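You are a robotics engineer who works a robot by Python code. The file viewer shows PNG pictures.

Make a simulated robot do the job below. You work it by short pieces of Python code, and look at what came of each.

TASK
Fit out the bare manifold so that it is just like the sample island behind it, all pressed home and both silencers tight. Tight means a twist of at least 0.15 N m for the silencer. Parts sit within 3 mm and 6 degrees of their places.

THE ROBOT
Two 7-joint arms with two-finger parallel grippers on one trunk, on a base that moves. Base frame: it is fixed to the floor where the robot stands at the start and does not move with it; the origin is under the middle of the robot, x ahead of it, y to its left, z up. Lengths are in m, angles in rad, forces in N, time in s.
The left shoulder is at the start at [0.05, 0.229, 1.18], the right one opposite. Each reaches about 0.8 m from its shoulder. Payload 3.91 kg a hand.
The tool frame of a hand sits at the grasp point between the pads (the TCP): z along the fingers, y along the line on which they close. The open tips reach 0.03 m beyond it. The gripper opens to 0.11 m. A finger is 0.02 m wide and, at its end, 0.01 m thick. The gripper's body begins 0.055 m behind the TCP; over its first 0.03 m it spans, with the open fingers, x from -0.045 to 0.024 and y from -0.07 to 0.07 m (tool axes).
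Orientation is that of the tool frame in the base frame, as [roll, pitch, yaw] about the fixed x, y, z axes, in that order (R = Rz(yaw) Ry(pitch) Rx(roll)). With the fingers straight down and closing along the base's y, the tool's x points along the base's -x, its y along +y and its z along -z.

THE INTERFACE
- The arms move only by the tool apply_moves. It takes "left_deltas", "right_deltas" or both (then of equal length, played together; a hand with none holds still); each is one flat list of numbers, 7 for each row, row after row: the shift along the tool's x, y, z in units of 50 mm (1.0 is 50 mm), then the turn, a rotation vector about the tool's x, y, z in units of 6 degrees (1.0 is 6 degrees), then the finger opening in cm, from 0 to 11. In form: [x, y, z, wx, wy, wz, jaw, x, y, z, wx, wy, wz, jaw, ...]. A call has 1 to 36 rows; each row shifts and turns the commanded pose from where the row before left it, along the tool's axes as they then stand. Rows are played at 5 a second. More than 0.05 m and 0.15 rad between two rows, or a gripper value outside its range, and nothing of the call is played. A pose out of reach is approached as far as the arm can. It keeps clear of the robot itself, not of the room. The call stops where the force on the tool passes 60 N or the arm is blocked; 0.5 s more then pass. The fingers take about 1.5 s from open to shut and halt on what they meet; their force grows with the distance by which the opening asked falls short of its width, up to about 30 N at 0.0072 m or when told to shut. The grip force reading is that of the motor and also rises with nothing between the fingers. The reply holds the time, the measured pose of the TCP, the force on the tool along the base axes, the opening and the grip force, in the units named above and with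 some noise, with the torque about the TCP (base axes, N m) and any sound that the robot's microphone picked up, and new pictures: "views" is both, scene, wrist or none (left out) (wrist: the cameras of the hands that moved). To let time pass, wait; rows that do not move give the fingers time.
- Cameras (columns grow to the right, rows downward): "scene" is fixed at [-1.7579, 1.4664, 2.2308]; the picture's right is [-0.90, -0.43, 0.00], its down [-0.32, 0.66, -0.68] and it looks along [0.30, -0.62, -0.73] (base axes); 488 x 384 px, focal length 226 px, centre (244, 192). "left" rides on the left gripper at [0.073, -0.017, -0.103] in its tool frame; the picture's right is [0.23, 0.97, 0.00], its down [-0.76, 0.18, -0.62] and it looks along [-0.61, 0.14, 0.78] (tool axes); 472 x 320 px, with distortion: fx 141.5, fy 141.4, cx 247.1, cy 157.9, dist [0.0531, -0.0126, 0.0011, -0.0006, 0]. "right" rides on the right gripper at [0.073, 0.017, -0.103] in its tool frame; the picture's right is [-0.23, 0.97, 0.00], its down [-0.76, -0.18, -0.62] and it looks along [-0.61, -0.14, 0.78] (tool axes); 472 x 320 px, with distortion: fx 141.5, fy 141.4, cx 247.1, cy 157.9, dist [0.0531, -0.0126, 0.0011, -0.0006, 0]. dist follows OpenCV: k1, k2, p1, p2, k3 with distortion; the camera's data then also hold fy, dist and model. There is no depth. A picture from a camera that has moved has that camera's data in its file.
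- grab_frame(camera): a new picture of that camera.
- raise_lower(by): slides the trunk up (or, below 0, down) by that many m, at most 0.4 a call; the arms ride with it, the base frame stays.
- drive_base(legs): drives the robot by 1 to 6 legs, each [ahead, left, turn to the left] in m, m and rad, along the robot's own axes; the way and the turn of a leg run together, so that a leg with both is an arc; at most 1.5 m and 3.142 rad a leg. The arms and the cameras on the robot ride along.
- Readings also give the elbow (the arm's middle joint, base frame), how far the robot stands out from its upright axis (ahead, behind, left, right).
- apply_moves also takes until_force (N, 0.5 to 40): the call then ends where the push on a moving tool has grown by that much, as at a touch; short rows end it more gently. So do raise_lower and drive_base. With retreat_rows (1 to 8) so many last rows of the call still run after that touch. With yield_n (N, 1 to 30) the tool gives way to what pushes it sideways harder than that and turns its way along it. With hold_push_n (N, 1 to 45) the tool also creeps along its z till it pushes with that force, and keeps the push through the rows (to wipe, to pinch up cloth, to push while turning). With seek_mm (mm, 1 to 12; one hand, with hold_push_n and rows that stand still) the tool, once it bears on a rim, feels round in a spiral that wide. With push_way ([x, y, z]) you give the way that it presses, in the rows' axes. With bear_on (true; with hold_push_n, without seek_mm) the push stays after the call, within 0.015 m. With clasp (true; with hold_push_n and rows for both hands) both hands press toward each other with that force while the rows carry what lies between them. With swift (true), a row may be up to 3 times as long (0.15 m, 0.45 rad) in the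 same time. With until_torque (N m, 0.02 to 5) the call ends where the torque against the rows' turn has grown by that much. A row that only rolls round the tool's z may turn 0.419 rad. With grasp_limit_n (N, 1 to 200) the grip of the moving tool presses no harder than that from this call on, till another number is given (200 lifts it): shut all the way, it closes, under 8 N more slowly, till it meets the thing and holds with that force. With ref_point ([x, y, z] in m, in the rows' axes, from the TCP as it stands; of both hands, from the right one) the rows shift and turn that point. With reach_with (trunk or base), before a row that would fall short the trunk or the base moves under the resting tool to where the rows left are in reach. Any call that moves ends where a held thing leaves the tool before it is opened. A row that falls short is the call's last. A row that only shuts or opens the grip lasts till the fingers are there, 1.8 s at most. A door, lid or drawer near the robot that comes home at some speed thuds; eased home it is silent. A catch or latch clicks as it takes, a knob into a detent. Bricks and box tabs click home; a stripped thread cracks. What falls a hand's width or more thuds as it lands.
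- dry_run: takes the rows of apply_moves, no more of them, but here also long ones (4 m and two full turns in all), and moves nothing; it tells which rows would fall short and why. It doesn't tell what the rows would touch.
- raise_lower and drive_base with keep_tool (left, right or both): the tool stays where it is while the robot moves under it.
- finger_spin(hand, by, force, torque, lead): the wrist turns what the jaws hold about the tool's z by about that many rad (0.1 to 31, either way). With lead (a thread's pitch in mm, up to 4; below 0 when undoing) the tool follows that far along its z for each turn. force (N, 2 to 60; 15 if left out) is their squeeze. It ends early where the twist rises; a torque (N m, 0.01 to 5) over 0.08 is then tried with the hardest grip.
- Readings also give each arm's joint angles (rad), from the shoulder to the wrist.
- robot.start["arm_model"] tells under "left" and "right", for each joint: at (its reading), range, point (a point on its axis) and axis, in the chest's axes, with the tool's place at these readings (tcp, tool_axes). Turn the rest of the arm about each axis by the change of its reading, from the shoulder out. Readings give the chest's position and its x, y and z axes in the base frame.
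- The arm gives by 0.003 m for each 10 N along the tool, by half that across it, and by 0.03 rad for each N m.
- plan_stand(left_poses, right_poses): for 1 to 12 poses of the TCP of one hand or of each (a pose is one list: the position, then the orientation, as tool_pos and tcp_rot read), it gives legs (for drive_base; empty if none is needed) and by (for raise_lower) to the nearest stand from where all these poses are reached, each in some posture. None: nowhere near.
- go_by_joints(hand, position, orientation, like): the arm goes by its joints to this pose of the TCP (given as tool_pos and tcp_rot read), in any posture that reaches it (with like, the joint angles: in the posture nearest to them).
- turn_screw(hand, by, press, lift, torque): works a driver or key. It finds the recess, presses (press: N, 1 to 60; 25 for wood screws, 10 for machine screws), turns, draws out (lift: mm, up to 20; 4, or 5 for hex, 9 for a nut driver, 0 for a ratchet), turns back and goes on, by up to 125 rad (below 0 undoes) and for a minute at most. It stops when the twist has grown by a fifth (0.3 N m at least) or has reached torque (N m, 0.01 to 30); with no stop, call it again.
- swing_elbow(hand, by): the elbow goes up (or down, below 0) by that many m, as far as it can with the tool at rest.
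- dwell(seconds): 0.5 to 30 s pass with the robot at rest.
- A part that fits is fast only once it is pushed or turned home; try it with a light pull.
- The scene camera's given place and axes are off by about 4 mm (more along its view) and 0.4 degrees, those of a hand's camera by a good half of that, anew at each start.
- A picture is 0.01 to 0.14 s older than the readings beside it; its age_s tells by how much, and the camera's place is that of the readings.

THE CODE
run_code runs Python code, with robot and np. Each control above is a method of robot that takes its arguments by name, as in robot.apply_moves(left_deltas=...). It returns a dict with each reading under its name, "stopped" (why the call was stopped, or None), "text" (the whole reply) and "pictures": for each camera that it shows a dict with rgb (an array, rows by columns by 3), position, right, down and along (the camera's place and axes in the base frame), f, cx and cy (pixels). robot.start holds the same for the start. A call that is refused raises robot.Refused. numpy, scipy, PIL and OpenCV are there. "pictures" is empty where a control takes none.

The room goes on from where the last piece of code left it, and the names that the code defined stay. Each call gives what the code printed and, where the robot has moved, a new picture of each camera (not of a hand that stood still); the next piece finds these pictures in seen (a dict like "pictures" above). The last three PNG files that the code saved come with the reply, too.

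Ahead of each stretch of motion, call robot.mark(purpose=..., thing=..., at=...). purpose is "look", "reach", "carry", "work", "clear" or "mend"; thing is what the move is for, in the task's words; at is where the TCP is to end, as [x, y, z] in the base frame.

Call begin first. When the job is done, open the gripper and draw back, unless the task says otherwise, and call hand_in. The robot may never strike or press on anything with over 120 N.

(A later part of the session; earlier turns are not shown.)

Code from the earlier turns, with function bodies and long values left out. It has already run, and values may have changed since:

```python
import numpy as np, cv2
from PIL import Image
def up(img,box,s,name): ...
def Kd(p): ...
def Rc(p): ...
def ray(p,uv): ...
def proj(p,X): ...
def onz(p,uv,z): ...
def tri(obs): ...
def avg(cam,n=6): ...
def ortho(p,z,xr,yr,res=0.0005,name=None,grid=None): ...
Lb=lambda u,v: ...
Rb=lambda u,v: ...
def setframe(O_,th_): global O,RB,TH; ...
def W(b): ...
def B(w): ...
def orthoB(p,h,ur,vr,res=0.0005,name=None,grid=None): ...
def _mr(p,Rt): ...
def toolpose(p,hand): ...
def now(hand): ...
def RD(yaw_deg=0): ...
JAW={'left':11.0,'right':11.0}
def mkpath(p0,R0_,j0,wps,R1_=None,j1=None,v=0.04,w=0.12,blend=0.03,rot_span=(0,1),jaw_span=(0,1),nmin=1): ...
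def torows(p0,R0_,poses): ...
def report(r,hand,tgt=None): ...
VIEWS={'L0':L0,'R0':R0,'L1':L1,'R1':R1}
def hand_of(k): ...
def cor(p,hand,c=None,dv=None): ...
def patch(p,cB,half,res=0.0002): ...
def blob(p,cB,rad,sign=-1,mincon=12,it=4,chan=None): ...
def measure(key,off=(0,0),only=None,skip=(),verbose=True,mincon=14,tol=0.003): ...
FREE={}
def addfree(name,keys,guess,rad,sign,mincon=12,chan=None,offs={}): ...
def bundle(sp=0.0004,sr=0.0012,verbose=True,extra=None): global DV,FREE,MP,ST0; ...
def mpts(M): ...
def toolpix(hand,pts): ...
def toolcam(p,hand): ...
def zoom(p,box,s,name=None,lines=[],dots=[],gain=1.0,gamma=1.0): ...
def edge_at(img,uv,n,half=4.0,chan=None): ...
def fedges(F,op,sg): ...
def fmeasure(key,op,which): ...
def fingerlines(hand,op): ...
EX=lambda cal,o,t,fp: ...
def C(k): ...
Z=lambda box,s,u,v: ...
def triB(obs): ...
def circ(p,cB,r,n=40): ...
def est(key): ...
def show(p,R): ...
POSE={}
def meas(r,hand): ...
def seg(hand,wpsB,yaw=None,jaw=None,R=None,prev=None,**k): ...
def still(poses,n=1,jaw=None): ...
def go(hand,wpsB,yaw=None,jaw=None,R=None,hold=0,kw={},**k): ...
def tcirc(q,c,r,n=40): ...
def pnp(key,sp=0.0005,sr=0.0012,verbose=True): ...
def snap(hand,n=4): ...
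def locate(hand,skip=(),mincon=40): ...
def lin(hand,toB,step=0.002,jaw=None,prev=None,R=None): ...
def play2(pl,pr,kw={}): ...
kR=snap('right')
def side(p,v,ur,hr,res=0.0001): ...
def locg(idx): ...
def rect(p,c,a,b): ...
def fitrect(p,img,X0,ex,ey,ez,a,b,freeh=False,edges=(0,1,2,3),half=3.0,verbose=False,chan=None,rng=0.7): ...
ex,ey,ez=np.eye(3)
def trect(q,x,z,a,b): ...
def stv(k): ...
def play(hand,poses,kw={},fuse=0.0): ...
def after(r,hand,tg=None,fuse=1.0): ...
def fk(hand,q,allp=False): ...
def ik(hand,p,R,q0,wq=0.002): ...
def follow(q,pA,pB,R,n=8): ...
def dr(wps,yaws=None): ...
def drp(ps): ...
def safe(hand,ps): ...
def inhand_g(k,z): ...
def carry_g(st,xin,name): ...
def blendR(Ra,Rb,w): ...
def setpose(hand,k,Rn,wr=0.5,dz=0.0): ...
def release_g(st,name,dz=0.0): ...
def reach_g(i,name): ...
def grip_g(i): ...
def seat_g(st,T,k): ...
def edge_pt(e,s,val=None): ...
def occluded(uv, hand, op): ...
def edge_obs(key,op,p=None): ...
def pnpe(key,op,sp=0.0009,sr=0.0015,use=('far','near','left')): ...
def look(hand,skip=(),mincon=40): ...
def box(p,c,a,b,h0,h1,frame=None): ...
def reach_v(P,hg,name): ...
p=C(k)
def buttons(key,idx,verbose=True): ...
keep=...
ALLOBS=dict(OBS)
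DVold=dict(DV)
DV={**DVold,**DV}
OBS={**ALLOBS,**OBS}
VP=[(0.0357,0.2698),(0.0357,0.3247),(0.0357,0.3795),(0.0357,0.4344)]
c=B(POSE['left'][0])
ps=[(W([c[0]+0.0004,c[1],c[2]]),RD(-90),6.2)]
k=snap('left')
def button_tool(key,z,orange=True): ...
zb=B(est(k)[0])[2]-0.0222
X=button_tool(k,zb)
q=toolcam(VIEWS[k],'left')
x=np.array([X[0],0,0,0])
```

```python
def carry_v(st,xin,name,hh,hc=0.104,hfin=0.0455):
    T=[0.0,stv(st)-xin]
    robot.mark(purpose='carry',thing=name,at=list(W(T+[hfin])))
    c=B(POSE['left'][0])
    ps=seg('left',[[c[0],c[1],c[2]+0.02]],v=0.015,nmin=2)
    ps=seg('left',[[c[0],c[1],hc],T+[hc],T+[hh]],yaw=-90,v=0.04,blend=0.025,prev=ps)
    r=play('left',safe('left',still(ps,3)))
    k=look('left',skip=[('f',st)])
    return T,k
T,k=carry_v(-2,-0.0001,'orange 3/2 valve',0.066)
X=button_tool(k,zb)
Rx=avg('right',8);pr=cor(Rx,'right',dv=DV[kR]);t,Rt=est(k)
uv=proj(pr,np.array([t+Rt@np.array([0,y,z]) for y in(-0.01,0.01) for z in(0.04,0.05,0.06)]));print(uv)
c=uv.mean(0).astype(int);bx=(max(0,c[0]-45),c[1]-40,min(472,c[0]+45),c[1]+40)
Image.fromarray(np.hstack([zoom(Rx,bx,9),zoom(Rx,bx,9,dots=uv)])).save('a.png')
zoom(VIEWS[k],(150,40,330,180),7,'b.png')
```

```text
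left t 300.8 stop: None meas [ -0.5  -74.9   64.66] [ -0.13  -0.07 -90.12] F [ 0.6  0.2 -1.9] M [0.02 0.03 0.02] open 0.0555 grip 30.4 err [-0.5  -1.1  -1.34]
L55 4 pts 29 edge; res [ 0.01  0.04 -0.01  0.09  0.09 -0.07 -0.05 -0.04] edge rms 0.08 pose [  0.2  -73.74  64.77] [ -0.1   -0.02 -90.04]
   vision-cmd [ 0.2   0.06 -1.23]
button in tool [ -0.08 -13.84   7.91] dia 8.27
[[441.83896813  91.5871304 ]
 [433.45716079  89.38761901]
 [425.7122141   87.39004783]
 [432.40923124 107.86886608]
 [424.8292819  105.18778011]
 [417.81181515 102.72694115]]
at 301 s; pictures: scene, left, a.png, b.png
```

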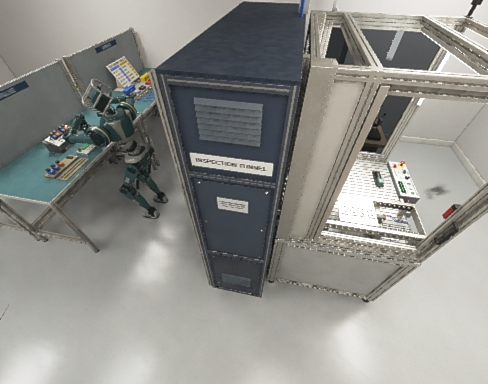

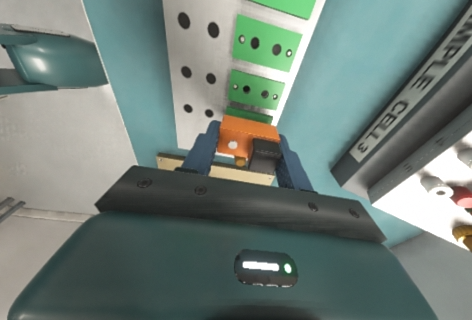

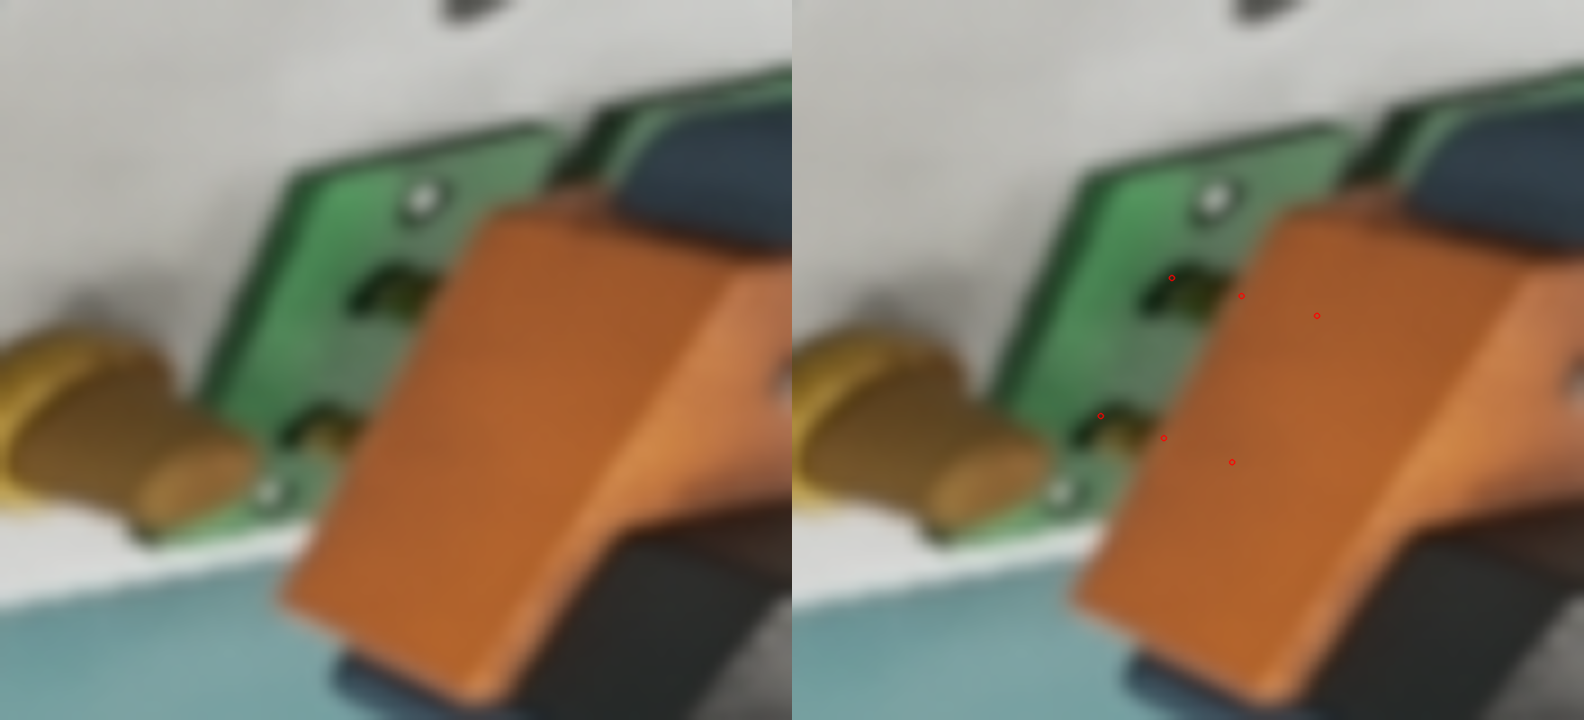

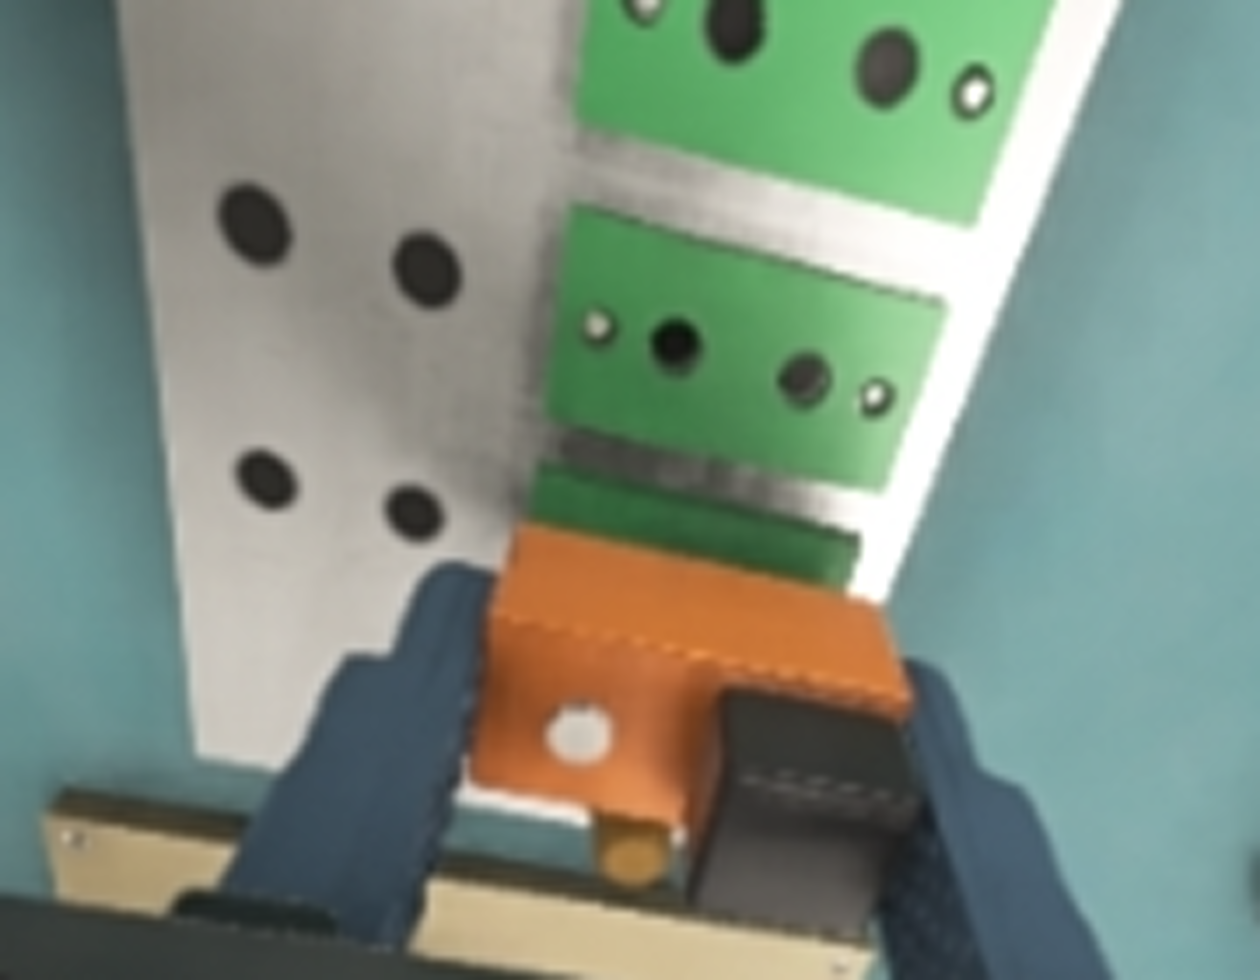

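```python
setpose('left',k,RD(-90))
T=[0.0002,stv(-2)+0.0001]
ps=lin('left',T+[0.041],0.002)
r=play('left',ps,kw=dict(until_force=8))
k=look('left',skip=[('f',-2)])
setpose('left',k,RD(-90))
X=button_tool(k,zb)
zoom(VIEWS[k],(150,40,330,180),7,'b.png')
```

```text
left t 303.6 stop: stopped in row 11 (left hand): the force on the tool changed by as much as was asked; the commanded pose now lies on the row's line, as far along as the tool got meas [  0.14 -75.37  50.17] [ -0.13  -0.12 -90.15] F [-0.3 -1.5 -0.9] M [-0.04  0.02  0.  ] open 0.0555 grip 29.9 err [-0.06 -1.57  9.17]
    ["stopped in row 11 (left hand): the force on the tool changed by as much as was asked; the commanded pose now lies on the row's line, as far along as the tool got"]
L56 4 pts 26 edge; res [ 0.09  0.05  0.01  0.04  0.01 -0.04 -0.01 -0.04] edge rms 0.08 pose [  0.32 -73.81  50.16] [ -0.13  -0.1  -90.05]
   vision-cmd [ 0.18  1.56 -0.01]
button in tool [ -0.06 -13.78   7.91] dia 8.24
at 304 s; pictures: scene, left, b.png
```

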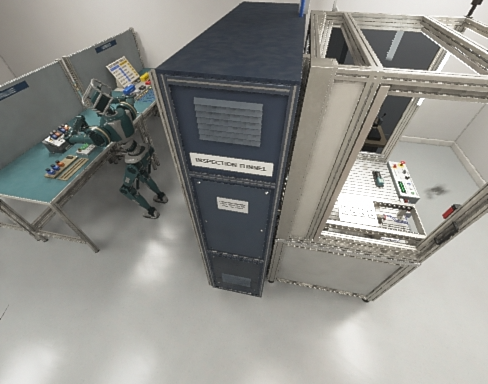

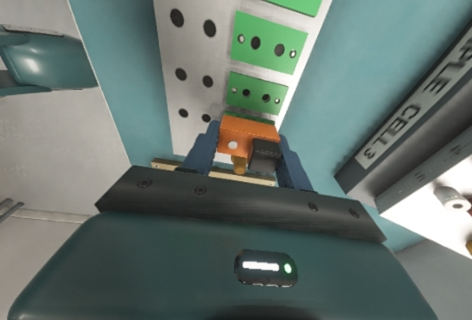

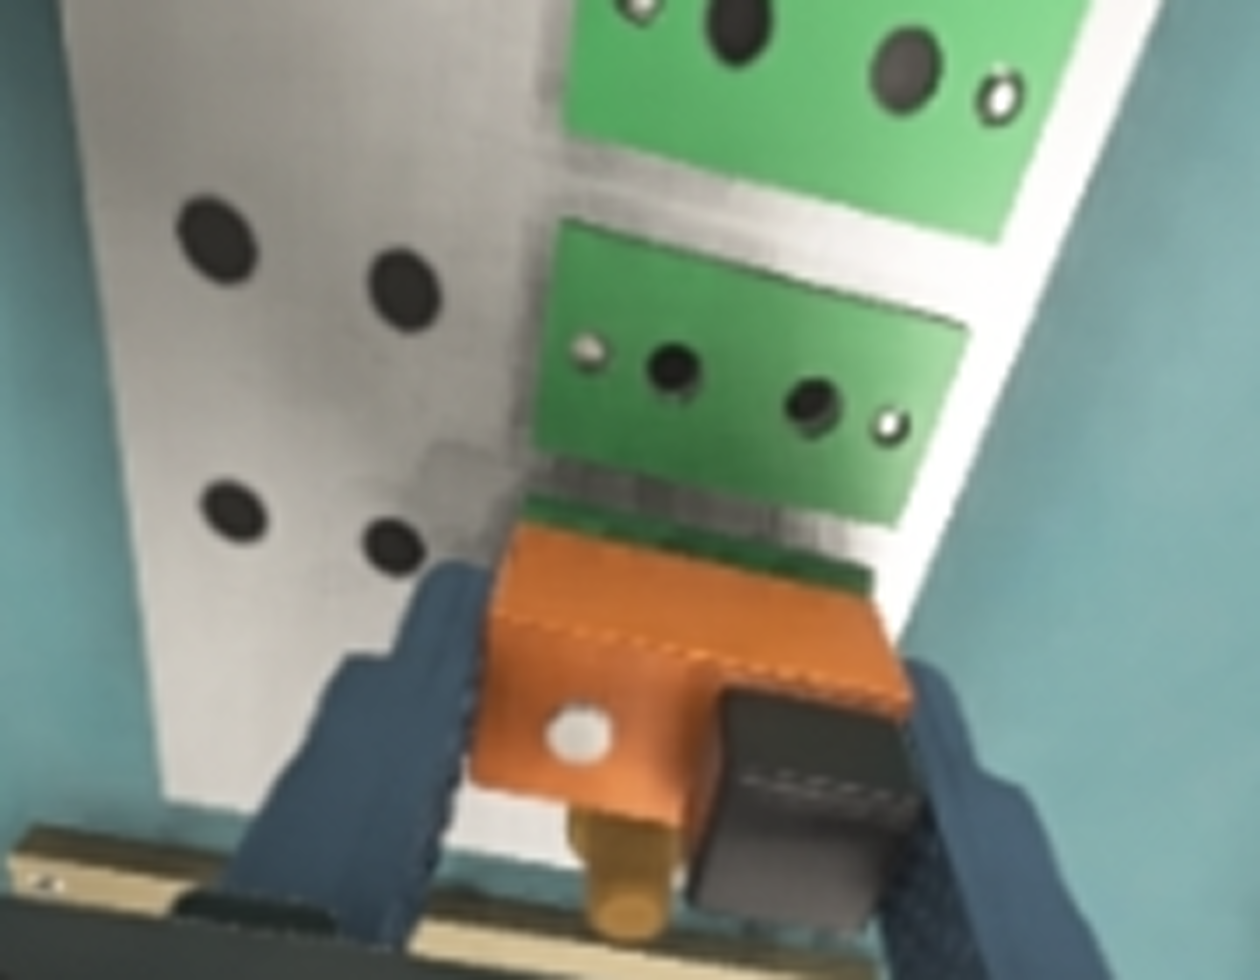

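```python
robot.mark(purpose='work',thing='orange 3/2 valve',at=list(W(T+[0.0455])))
r=play('left',still([(*POSE['left'],0.0)],6),kw=dict(hold_push_n=30))
print(r['text'])
k=look('left',skip=[('f',-2)])
X=button_tool(k,zb)
zoom(VIEWS[k],(150,40,330,180),7,'b.png')
```

```text
left t 305.1 stop: None meas [ -0.31 -74.52  45.36] [  0.06  -0.35 -90.2 ] F [-3.2  1.4 29. ] M [0.11 0.15 0.07] open 0.0555 grip 30.1 err [-0.63 -0.72 -4.8 ]
    ['heard: snap']
clock: 305.1
left_tool_pos: [0.4743, 0.3678, 0.9353]
left_tcp_rot: [3.141, 0.007, 1.813]
left_wrist_force: [-3.4, 0.6, 29.0]
left_mean force: [-2.34, 0.55, 18.75]
left_moment: [0.07, 0.17, 0.07]
left_opening: 0.0555
left_finger_force: 30.1
left_joint angles: [1.34, 0.007, -1.405, 1.299, 1.306, -1.658, -0.312]
left_elbow: [0.302, 0.6143, 1.0997]
right_tool_pos: [0.4922, 0.1296, 0.9995]
right_tcp_rot: [3.142, 0.002, -2.889]
right_wrist_force: [0.2, 0.4, 1.1]
right_mean force: [0.04, 0.09, -0.06]
right_moment: [0.0, 0.0, -0.02]
right_opening: 0.03
right_finger_force: 0.1
right_joint angles: [1.375, 1.126, -1.271, 1.93, -1.606, 1.716, -2.361]
right_elbow: [0.3245, -0.1148, 1.1466]
left joints allow a turn about the tool's z of: [2.618, -3.491]
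trunk travel left (down, up): [-0.389, 0.114]
robot x, y, heading: [0.0091, 0.3213, 0.248]
stands out: [0.517, 0.295, 0.295, 0.567]
chest position: [0.0095, 0.3215, 1.1695]
chest axes: [[0.9703, 0.242, 0.0025], [-0.242, 0.9703, -0.0005], [-0.0025, -0.0001, 1.0]]
heard: snap
L57 4 pts 26 edge; res [ 0.04  0.08 -0.01  0.05  0.02 -0.02 -0.08 -0.07] edge rms 0.11 pose [  0.18 -73.82  44.9 ] [  0.09  -0.26 -90.09]
   vision-cmd [ 0.49  0.7  -0.46]
button in tool [ -0.18 -13.79   7.91] dia 8.31
at 305 s; pictures: scene, left, b.png
```

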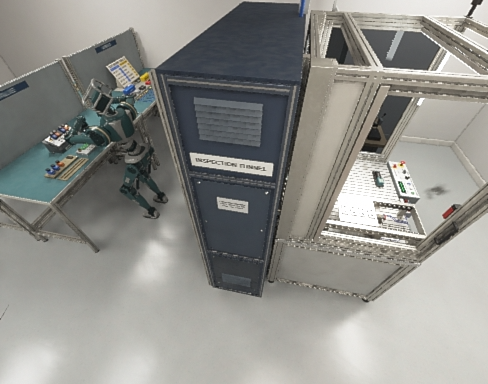

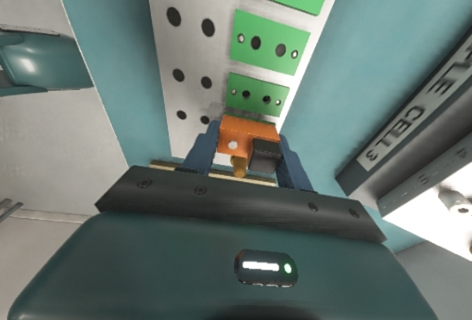

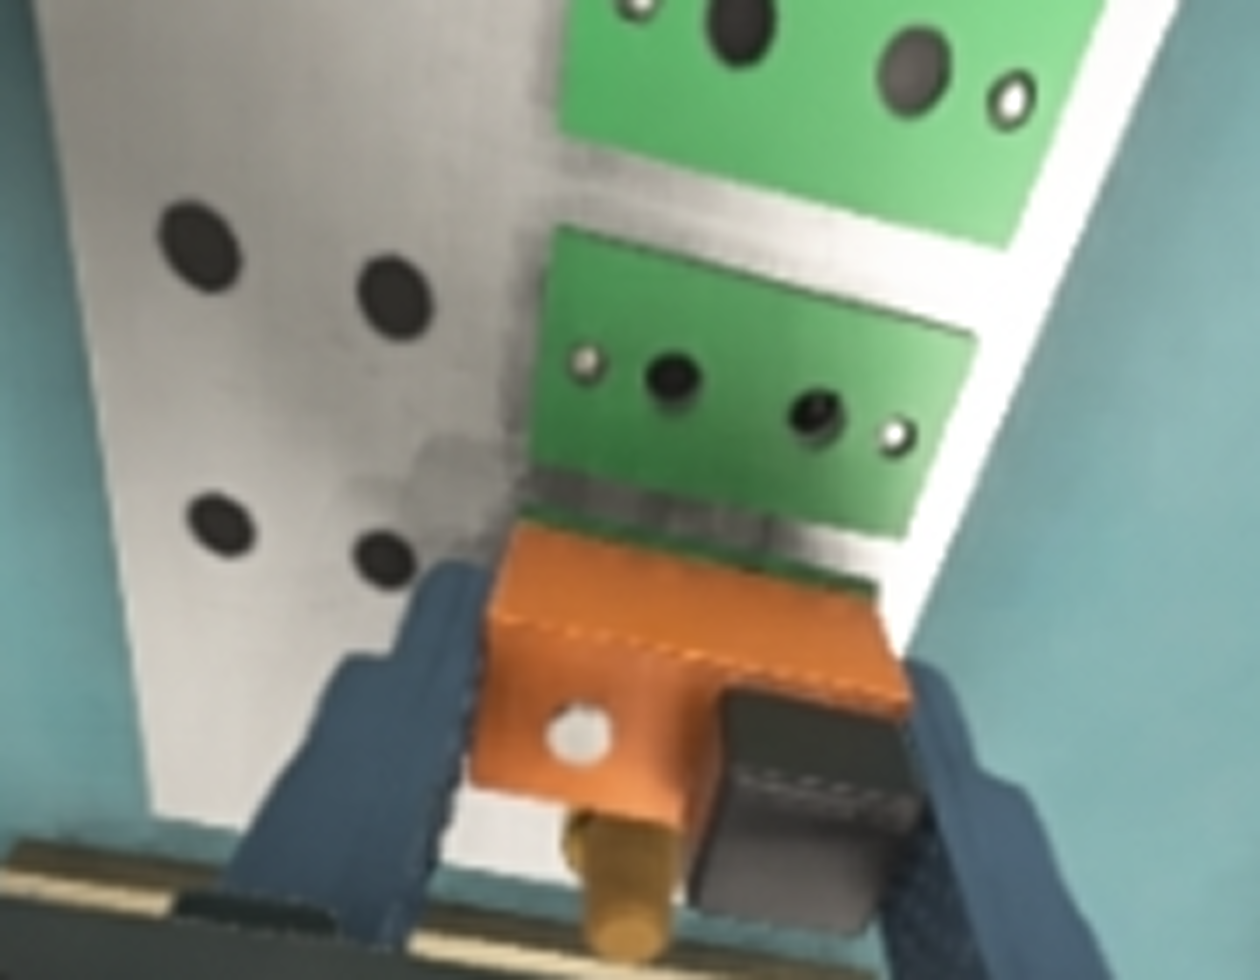

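```python
def release_v(k,name,dz):
    setpose('left',k,RD(-90),wr=0.3)
    robot.mark(purpose='clear',thing=name,at=list(POSE['left'][0]))
    r=play('left',[(*POSE['left'],6.8)])
    k=look('left',skip=[('f',s) for s in range(-2,3) if abs(stv(s)-B(POSE['left'][0])[1])<0.01])
    setpose('left',k,RD(-90),wr=0.3,dz=dz);return k
def reach_v(P,hg,name,dz,over=0.003):
    c=B(POSE['left'][0])
    robot.mark(purpose='reach',thing=name,at=list(W([*P,hg])))
    ps=[(W([c[0],c[1],c[2]-dz+0.002]),POSE['left'][1],JAW['left'])]
    ps=seg('left',[[c[0],c[1],0.112],[*P,0.112],[*P,hg+over]],yaw=-90,jaw=6.8,v=0.04,blend=0.028,prev=ps)
    r=play('left',safe('left',still(ps,2)));print(r['left_joint angles'])
    k=snap('left');DV[k]=np.zeros(6);return k
k=release_v(k,'orange 3/2 valve',-0.011)
X=button_tool(k,B(est(k)[0])[2]-0.0371);print('button at',B(est(k)[0]+est(k)[1]@X)*1000)
zoom(VIEWS[k],(150,40,330,180),6,'a.png')
k=reach_v(VP[2],0.030,'blue 5/2 valve',-0.011)
FREE[('q',2)]=np.array([0.0213,0.3795,0.0222])
buttons(k,[2,3]);t,Rt=pnp(k);print('vision-cmd',(B(t)-B(POSE['left'][0]))*1000)
```

```text
left t 306.5 stop: None meas [ -0.49 -74.43  46.29] [ -0.06  -0.09 -90.11] F [ 0.7  0.2 -0.2] M [ 0.01  0.03 -0.01] open 0.0683 grip 0.1 err [-0.67 -0.61  1.39]
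L58 4 pts 25 edge; res [ 0.17  0.05  0.02  0.04  0.07 -0.01 -0.05 -0.06] edge rms 0.08 pose [  0.25 -73.95  45.46] [ -0.1   -0.07 -90.07]
   vision-cmd [ 0.07 -0.13  0.56]
button in tool [ -0.44 -13.78   8.36] dia 8.39
button at [-13.54090866 -74.38328999  37.12483506]
left t 311.6 stop: None meas [ 36.06 379.86  29.3 ] [ -0.06  -0.07 -90.16] F [-0.2 -0.5  0.3] M [ 0.    0.02 -0.03] open 0.0683 grip 0.1 err [ 0.36  0.36 -3.7 ]
[1.19, 1.04, -1.229, 1.478, 1.382, -1.564, -1.168]
L59 2 [ 20.74 379.19  22.2 ] 147 8.1
L59 3 [ 20.91 434.43  22.19] 165 8.3
L59 2 pts rms 0.141 dv [ 0.33  0.08 -0.36  0.04 -0.03  0.85] pose [ 36.44 379.86  28.99] [ -0.08  -0.02 -90.16]
vision-cmd [ 0.74033096  0.3555929  -4.00901392]
at 312 s; pictures: scene, left, a.png
```

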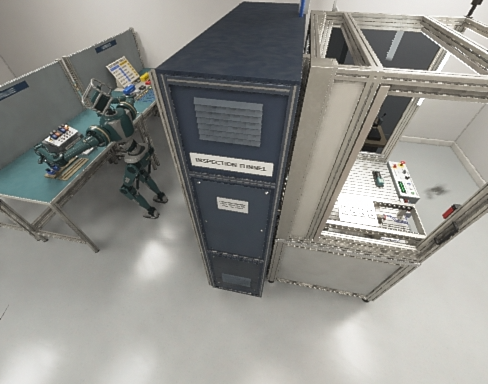

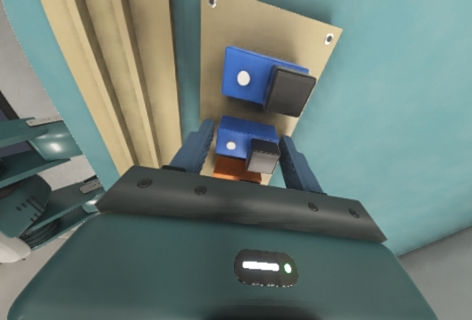

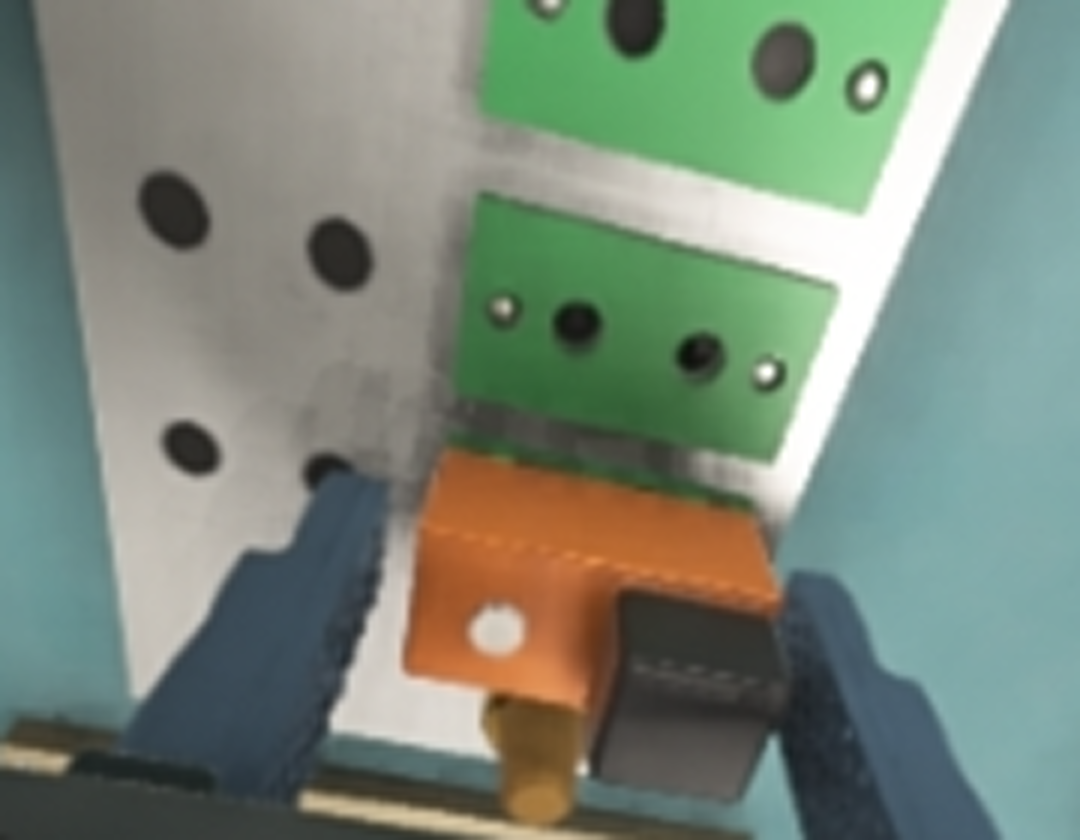

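```python
def grip_v(k,i,others,orange):
    t,Rt=est(k);c=B(t);zb=c[2]-0.0222
    X=button_tool(k,zb,orange)
    setpose('left',k,RD(-90))
    du=0.6*(X[1]+0.0139);dv=0.6*X[0] if abs(X[0])>0.001 else 0;dh=0.0 if abs(c[2]-0.030)<0.002 else 0.030-c[2]
    ps=[(W([c[0]+du,c[1]+dv,c[2]+dh]),RD(-90),6.2)]
    r=play('left',still(ps,1,jaw=0.0))
    assert 0.054<r['left_opening']<0.057
    k=snap('left');DV[k]=np.zeros(6);buttons(k,others);pnp(k)
    zb=(B(est(k)[0])[2]+B(r['left_tool_pos'])[2]+c[2]+dh)/3-0.0222
    X=button_tool(k,zb,orange);return X,zb
X,zb=grip_v(k,2,[3],False)
T,k=carry_v(-1,X[0],'blue 5/2 valve',0.066,hc=0.108)
X=button_tool(k,zb,False)
zoom(VIEWS[k],(150,40,330,180),6,'a.png')
```

```text
button in tool [ -0.45 -15.36   6.79] dia 8.06
left t 312.8 stop: None meas [ 36.08 378.66  28.08] [ -0.13   0.   -89.91] F [-0.2  0.6 -0.1] M [-0.   -0.01  0.02] open 0.0553 grip 30.3 err [ 0.52 -1.19 -0.91]
L60 3 [ 21.6  434.15  22.19] 165 8.1
L60 1 pts rms 0.011 dv [-0.52  0.18 -0.05 -0.01  0.01  0.1 ] pose [ 35.79 378.98  28.05] [ -0.05  -0.05 -89.81]
button in tool [  0.23 -14.03   6.17] dia 8.16
left t 317.9 stop: None meas [  1.52 -38.35  65.94] [ -0.15  -0.01 -89.98] F [ 0.3  0.8 -1.4] M [0.   0.01 0.01] open 0.0553 grip 29.5 err [ 1.52 -1.17 -0.06]
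L61 5 pts 28 edge; res [ 0.03  0.11  0.01  0.05 -0.01  0.05  0.09 -0.05 -0.02 -0.07] edge rms 0.1 pose [  1.01 -37.83  65.8 ] [ -0.11  -0.07 -89.82]
   vision-cmd [ 1.01 -0.64 -0.2 ]
button in tool [  0.38 -13.94   6.17] dia 8.31
at 318 s; pictures: scene, left, a.png
```

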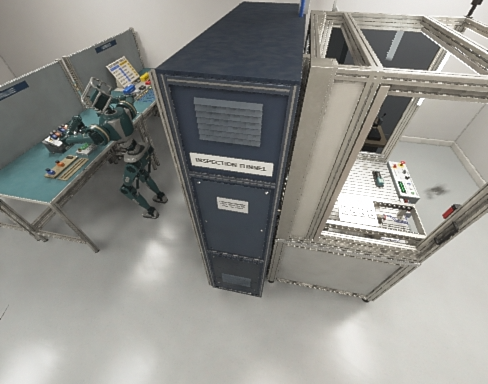

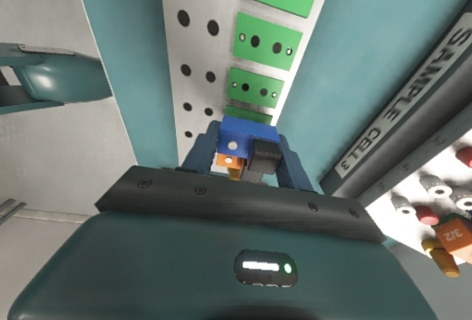

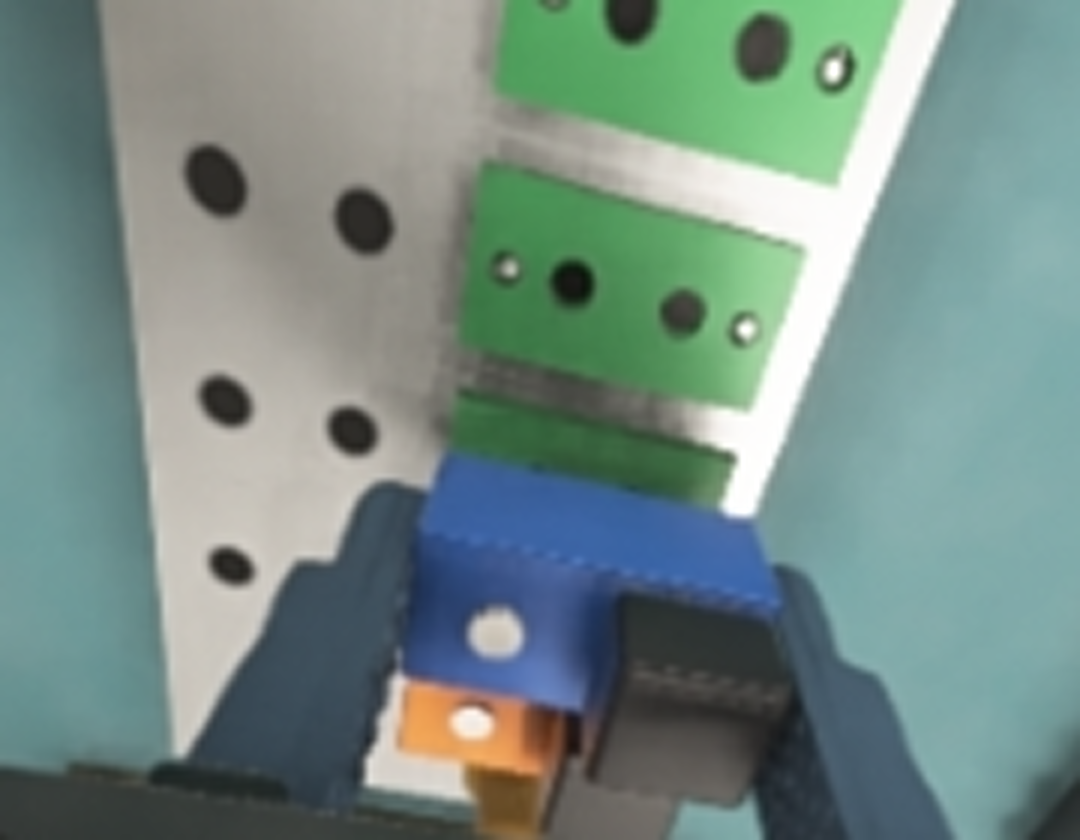

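```python
def lower_v(st,k,xin,zbot,gain=0.75):
    setpose('left',k,RD(-90))
    c=B(POSE['left'][0]);T=np.array([0.0001,stv(st)-xin]);T=list(c[:2]+gain*(T-c[:2]))
    ps=seg('left',[T+[c[2]-0.002]],yaw=-90,nmin=2)
    ps=lin('left',T+[zbot+0.001],0.002,prev=ps)
    r=play('left',ps,kw=dict(until_force=8))
    k=look('left',skip=[('f',st)]);setpose('left',k,RD(-90))
    print('bottom over face',round((B(POSE['left'][0])[2]-zbot)*1000,1))
    return k
def press_v(st,name,F=30):
    c=B(POSE['left'][0])
    robot.mark(purpose='work',thing=name,at=list(W([c[0],c[1],c[2]-0.005])))
    r=play('left',still([(*POSE['left'],0.0)],6),kw=dict(hold_push_n=F))
    k=look('left',skip=[('f',st)])
    zoom(VIEWS[k],(150,40,330,180),6,'a.png');return k
zbot=zb+0.032
k=lower_v(-1,k,0.0003,zbot)
if B(POSE['left'][0])[2]-zbot<0.0115:
    k=press_v(-1,'blue 5/2 valve');print('bottom over face',(B(est(k)[0])[2]-zbot)*1000)
```

```text
left t 321.0 stop: stopped in row 13 (left hand): the force on the tool changed by as much as was asked; the commanded pose now lies on the row's line, as far along as the tool got meas [ -0.05 -37.6   49.31] [  0.03  -0.03 -89.97] F [ 0.6  0.2 -0.1] M [ 0.01 -0.01 -0.04] open 0.0553 grip 29.5 err [-0.37 -0.21 10.15]
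    ["stopped in row 13 (left hand): the force on the tool changed by as much as was asked; the commanded pose now lies on the row's line, as far along as the tool got"]
L62 5 pts 26 edge; res [ 0.06  0.08  0.07  0.04 -0.01  0.02  0.02 -0.04 -0.01 -0.05] edge rms 0.09 pose [ -0.01 -36.79  49.07] [  0.01   0.02 -89.85]
   vision-cmd [ 0.04  0.81 -0.25]
bottom over face 10.9
left t 322.6 stop: None meas [ -0.25 -38.15  44.78] [  0.39  -0.11 -89.94] F [ 0.4  5.2 27.9] M [ 0.15  0.19 -0.01] open 0.0553 grip 29.7 err [-0.24 -1.37 -4.28]
    ['heard: snap']
L63 4 pts 26 edge; res [ 0.02  0.04  0.02  0.01 -0.02  0.01  0.04 -0.06] edge rms 0.11 pose [  0.01 -36.87  43.9 ] [  0.39  -0.07 -89.85]
   vision-cmd [ 0.26  1.28 -0.88]
bottom over face 5.730461278676227
at 323 s; pictures: scene, left, a.png
```

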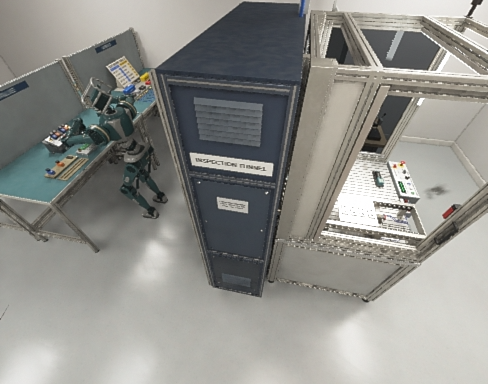

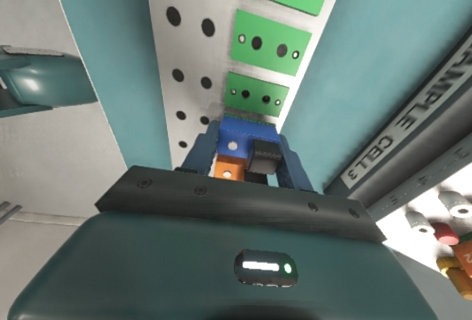

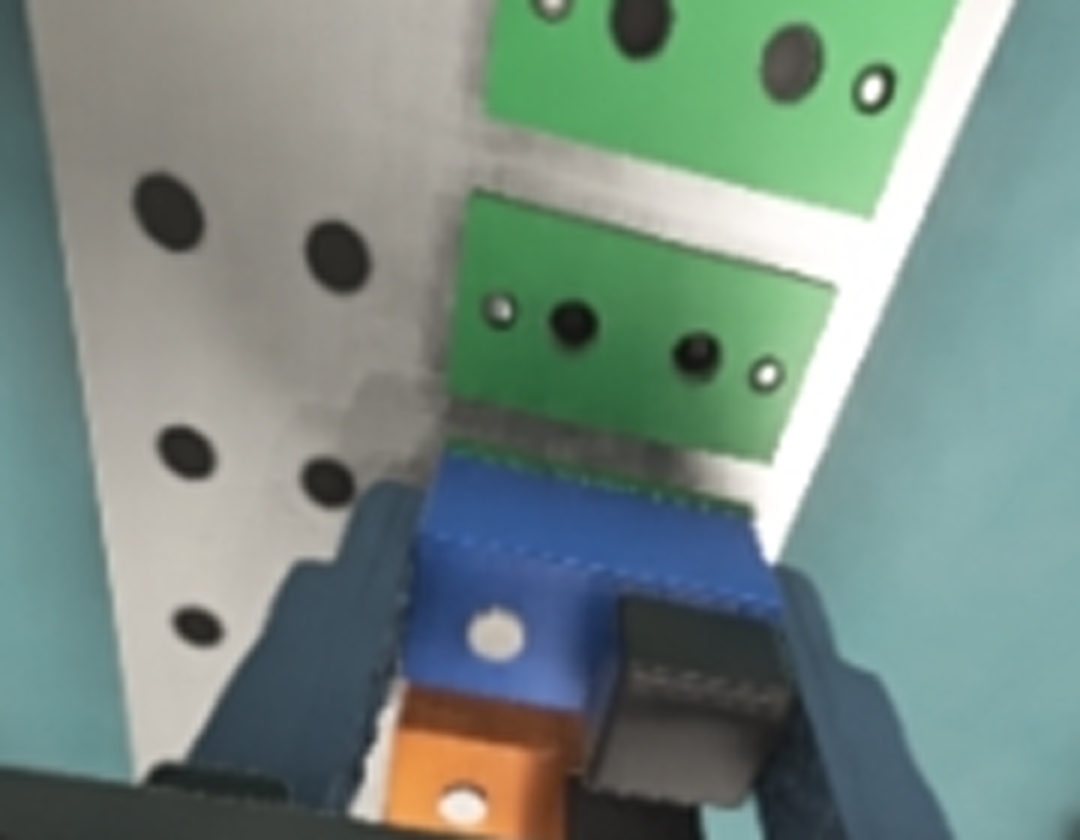

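```python
k=release_v(k,'blue 5/2 valve',-0.015)
X=button_tool(k,B(est(k)[0])[2]-0.0371,False);print('button at',B(est(k)[0]+est(k)[1]@X)*1000)
BL=(0.0353,0.215)
k=reach_v(BL,0.0235,'blanking plate',-0.015,over=0.004)
buttons(k,[1]);t,Rt=pnp(k);print('vision-cmd',(B(t)-B(POSE['left'][0]))*1000)
p=C(k)
g=fitrect(p,VIEWS[k]['rgb'],W([*BL,0.003]),RB[:,0],RB[:,1],RB[:,2],0.0275,0.0135,freeh=True,half=2.5,rng=0.6,verbose=True);print(g*1000)
zoom(VIEWS[k],(170,60,330,185),7,'b.png',box(p,BL,0.028,0.014,-0.0098,0.003))
```

```text
left t 324.0 stop: None meas [  0.07 -38.22  44.98] [  0.12  -0.03 -89.94] F [ 0.6  0.4 -0.4] M [-0.04  0.06 -0.04] open 0.0683 grip 0.1 err [ 0.06 -1.35  1.09]
L64 3 pts 24 edge; res [ 0.1  -0.01  0.03  0.01  0.08 -0.02] edge rms 0.1 pose [  0.17 -37.01  44.38] [  0.13   0.01 -89.9 ]
   vision-cmd [ 0.16 -0.14  0.48]
button in tool [ -0.53 -13.79   7.28] dia 8.47
button at [-13.60474388 -37.56641242  37.06960246]
left t 327.7 stop: None meas [ 34.36 215.29  28.12] [  0.06   0.   -89.92] F [-0.4  0.2  0.3] M [-0.01  0.02  0.  ] open 0.0683 grip 0.0 err [-0.94  0.29  0.62]
[1.232, 0.759, -1.323, 1.614, 1.326, -1.59, -0.747]
vision-cmd [-1.37514242 -0.07255758  0.2869076 ]
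0 [-0.73 -0.84 -0.55 -0.97  0.19  0.08]
1 [-0.29 -0.11 -0.07  0.09  0.22 -0.06  0.19]
2 [ 0.18  0.    0.05  0.09  0.02 -0.05  0.11  0.1  -0.14 -0.1  -0.03 -0.
 -0.09]
3 [-0.07  0.13 -0.17  0.   -0.1  -0.08  0.1  -0.05  0.11 -0.07  0.21 -0.12
  0.11]
[-1.63010624 -0.19218701  0.76962072  3.90209429]
at 328 s; pictures: scene, left, b.png
```

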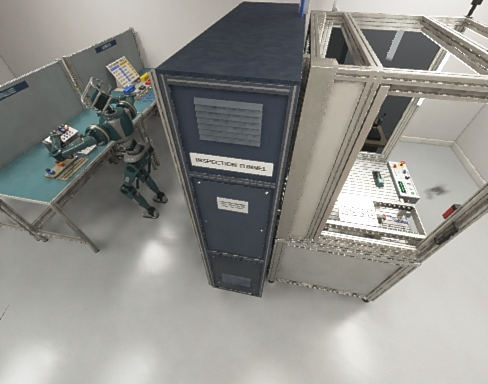

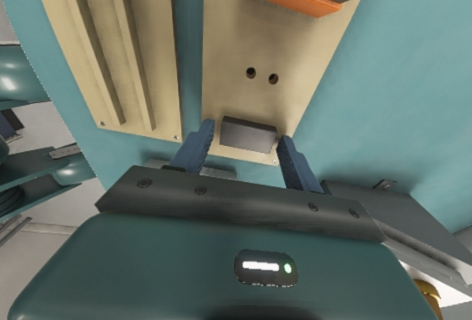

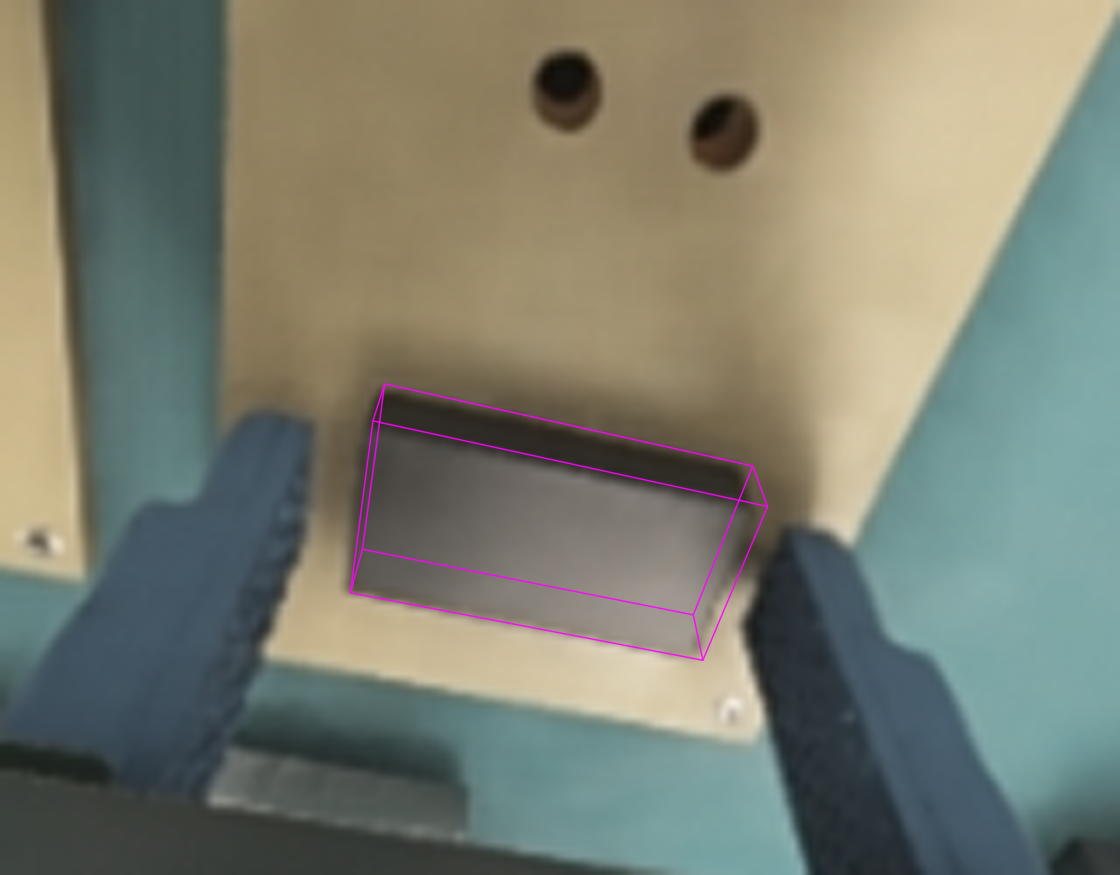

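```python
setpose('left',k,RD(-90));c=B(POSE['left'][0])
ps=seg('left',[[c[0],c[1],0.0235]],yaw=-90,jaw=6.2,nmin=2)
r=play('left',still(ps,1,jaw=0.0))
k=snap('left');DV[k]=np.zeros(6);OBS[k]={};p=C(k)
for j,u in enumerate([0.0253,0.0453]):
    FREE[('vh',j)]=np.array([u,0.2698,-0.0098]);b=blob(p,FREE[('vh',j)],0.007,-1,30,chan=[0,1,0]);print(b[0]*1000,b[3]);OBS[k][('vh',j)]=b[1]
pnp(k)
q=toolcam(VIEWS[k],'left');ztop=B(meas(r,'left')[0])[2]-0.0035
for fh in(False,True): print(ztop,fitrect(q,VIEWS[k]['rgb'],np.array([0,0,ztop]),ex,ey,ez,0.0135,0.0275,freeh=fh,half=2.5,rng=0.6,verbose=not fh)*1000)
x=fitrect(q,VIEWS[k]['rgb'],np.array([0,0,ztop]),ex,ey,ez,0.0135,0.0275,half=2.5,rng=0.6,edges=(0,1))
zoom(VIEWS[k],(180,90,320,180),10,'b.png',[trect(q,x,ztop,0.0135,0.0275),trect(q,x,ztop+0.0135,0.014,0.028)],gamma=0.8)
```

```text
left t 329.2 stop: None meas [ 34.54 215.05  25.06] [  0.11   0.02 -89.87] F [0.6 0.6 0.3] M [ 0.02 -0.   -0.01] open 0.055 grip 30.2 err [0.62 0.12 1.56]
[ 25.46540647 270.20101723  -9.8       ] 0.007732485306857249
[ 45.59615926 270.03757515  -9.8       ] 0.0076596917837075075
L66 2 pts rms 0.091 dv [-0.09 -0.37 -0.16 -0.13  0.06  0.31] pose [ 34.89 214.74  24.7 ] [  0.07   0.08 -89.78]
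0 [ 0.11  0.15  0.25  0.21 -0.02  0.06  0.15 -0.05  0.01  0.07  0.   -0.
  0.26]
1 [-0.13 -0.08 -0.08 -0.25 -0.04 -0.22  0.06 -0.27 -0.01 -0.36 -0.06 -0.34
 -0.34]
2 [-0.38 -0.14 -0.04  0.27  1.43]
3 [-0.92  0.59  1.43  1.05  0.95]
0.02155898888019298 [-0.62324306 -0.19327555 -0.00060734 -3.08390112]
0.02155898888019298 [ 0.46505689 -0.9192877  -1.98798253  3.6778577 ]
at 329 s; pictures: scene, left, b.png
```

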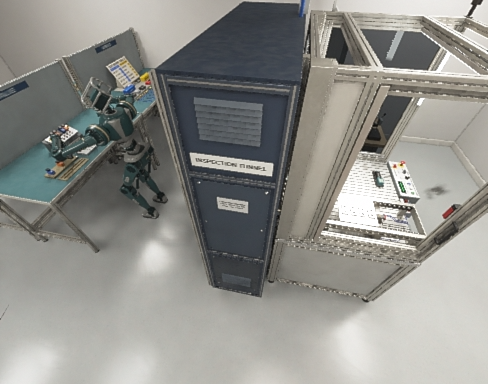

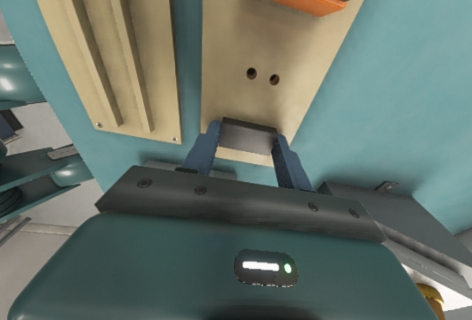

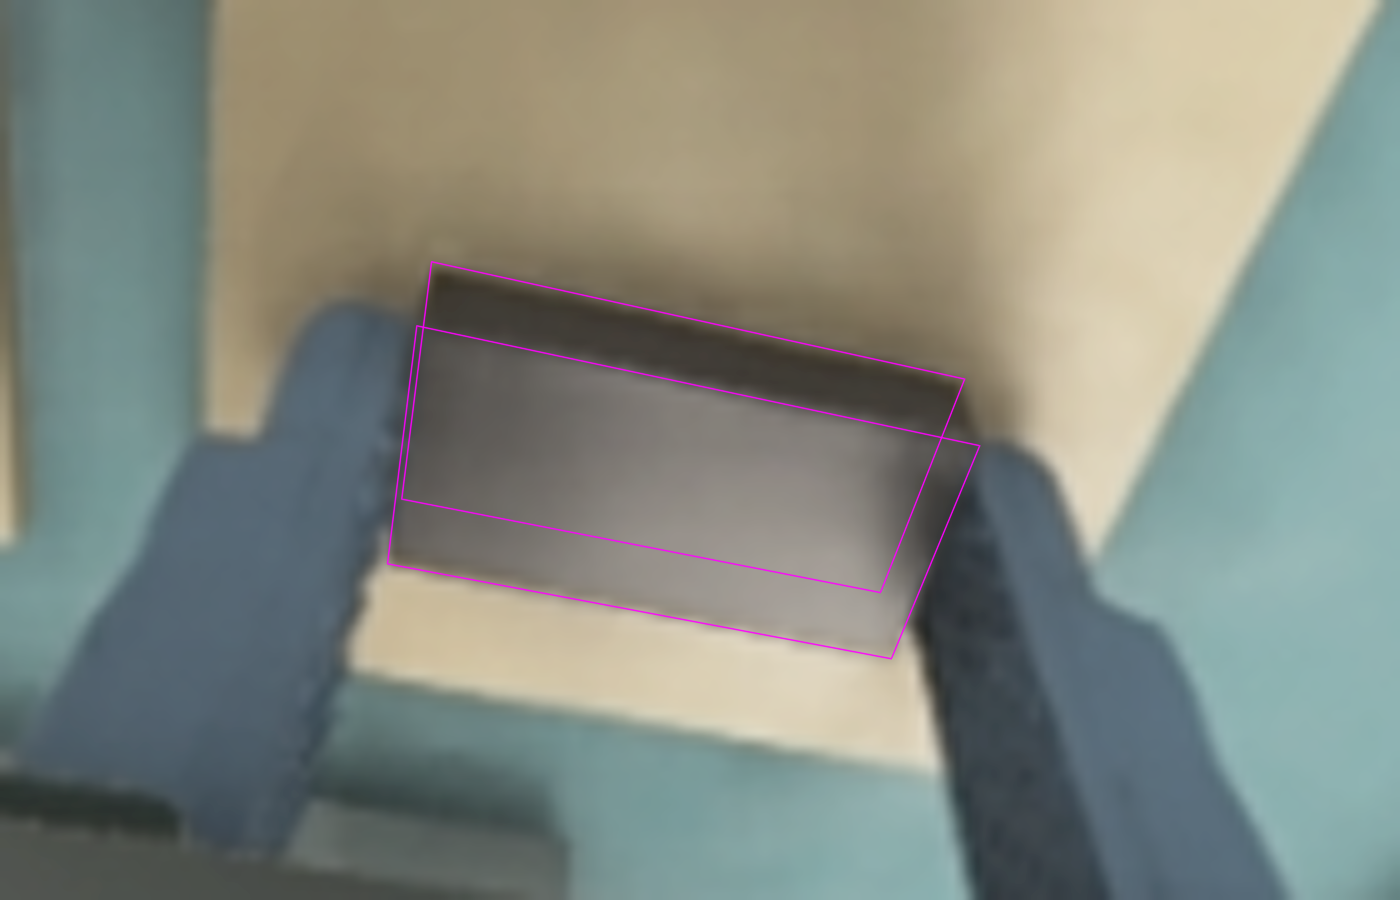

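```python
zbot=0.0345
T,k=carry_v(0,-0.0002,'blanking plate',0.0615,hc=0.100,hfin=0.040)
q=toolcam(VIEWS[k],'left')
print(fitrect(q,VIEWS[k]['rgb'],np.array([0,0,ztop]),ex,ey,ez,0.0135,0.0275,half=2.5,rng=0.6,edges=(0,1))*1000)
zoom(VIEWS[k],(150,40,330,180),6,'a.png')
```

```text
left t 332.9 stop: None meas [ 0.3  -0.65 61.77] [  0.19  -0.05 -89.92] F [ 0.3 -0.4 -0.1] M [-0.02 -0.01 -0.01] open 0.055 grip 29.5 err [ 0.3  -0.85  0.27]
L67 5 pts 27 edge; res [-0.04  0.04 -0.05 -0.01  0.    0.06  0.05 -0.04 -0.04 -0.04] edge rms 0.11 pose [-0.26  0.53 61.68] [  0.23  -0.02 -89.87]
   vision-cmd [-0.26  0.33  0.18]
[-0.74937216  0.00272172  0.00007701  4.07012307]
at 333 s; pictures: scene, left, a.png
```

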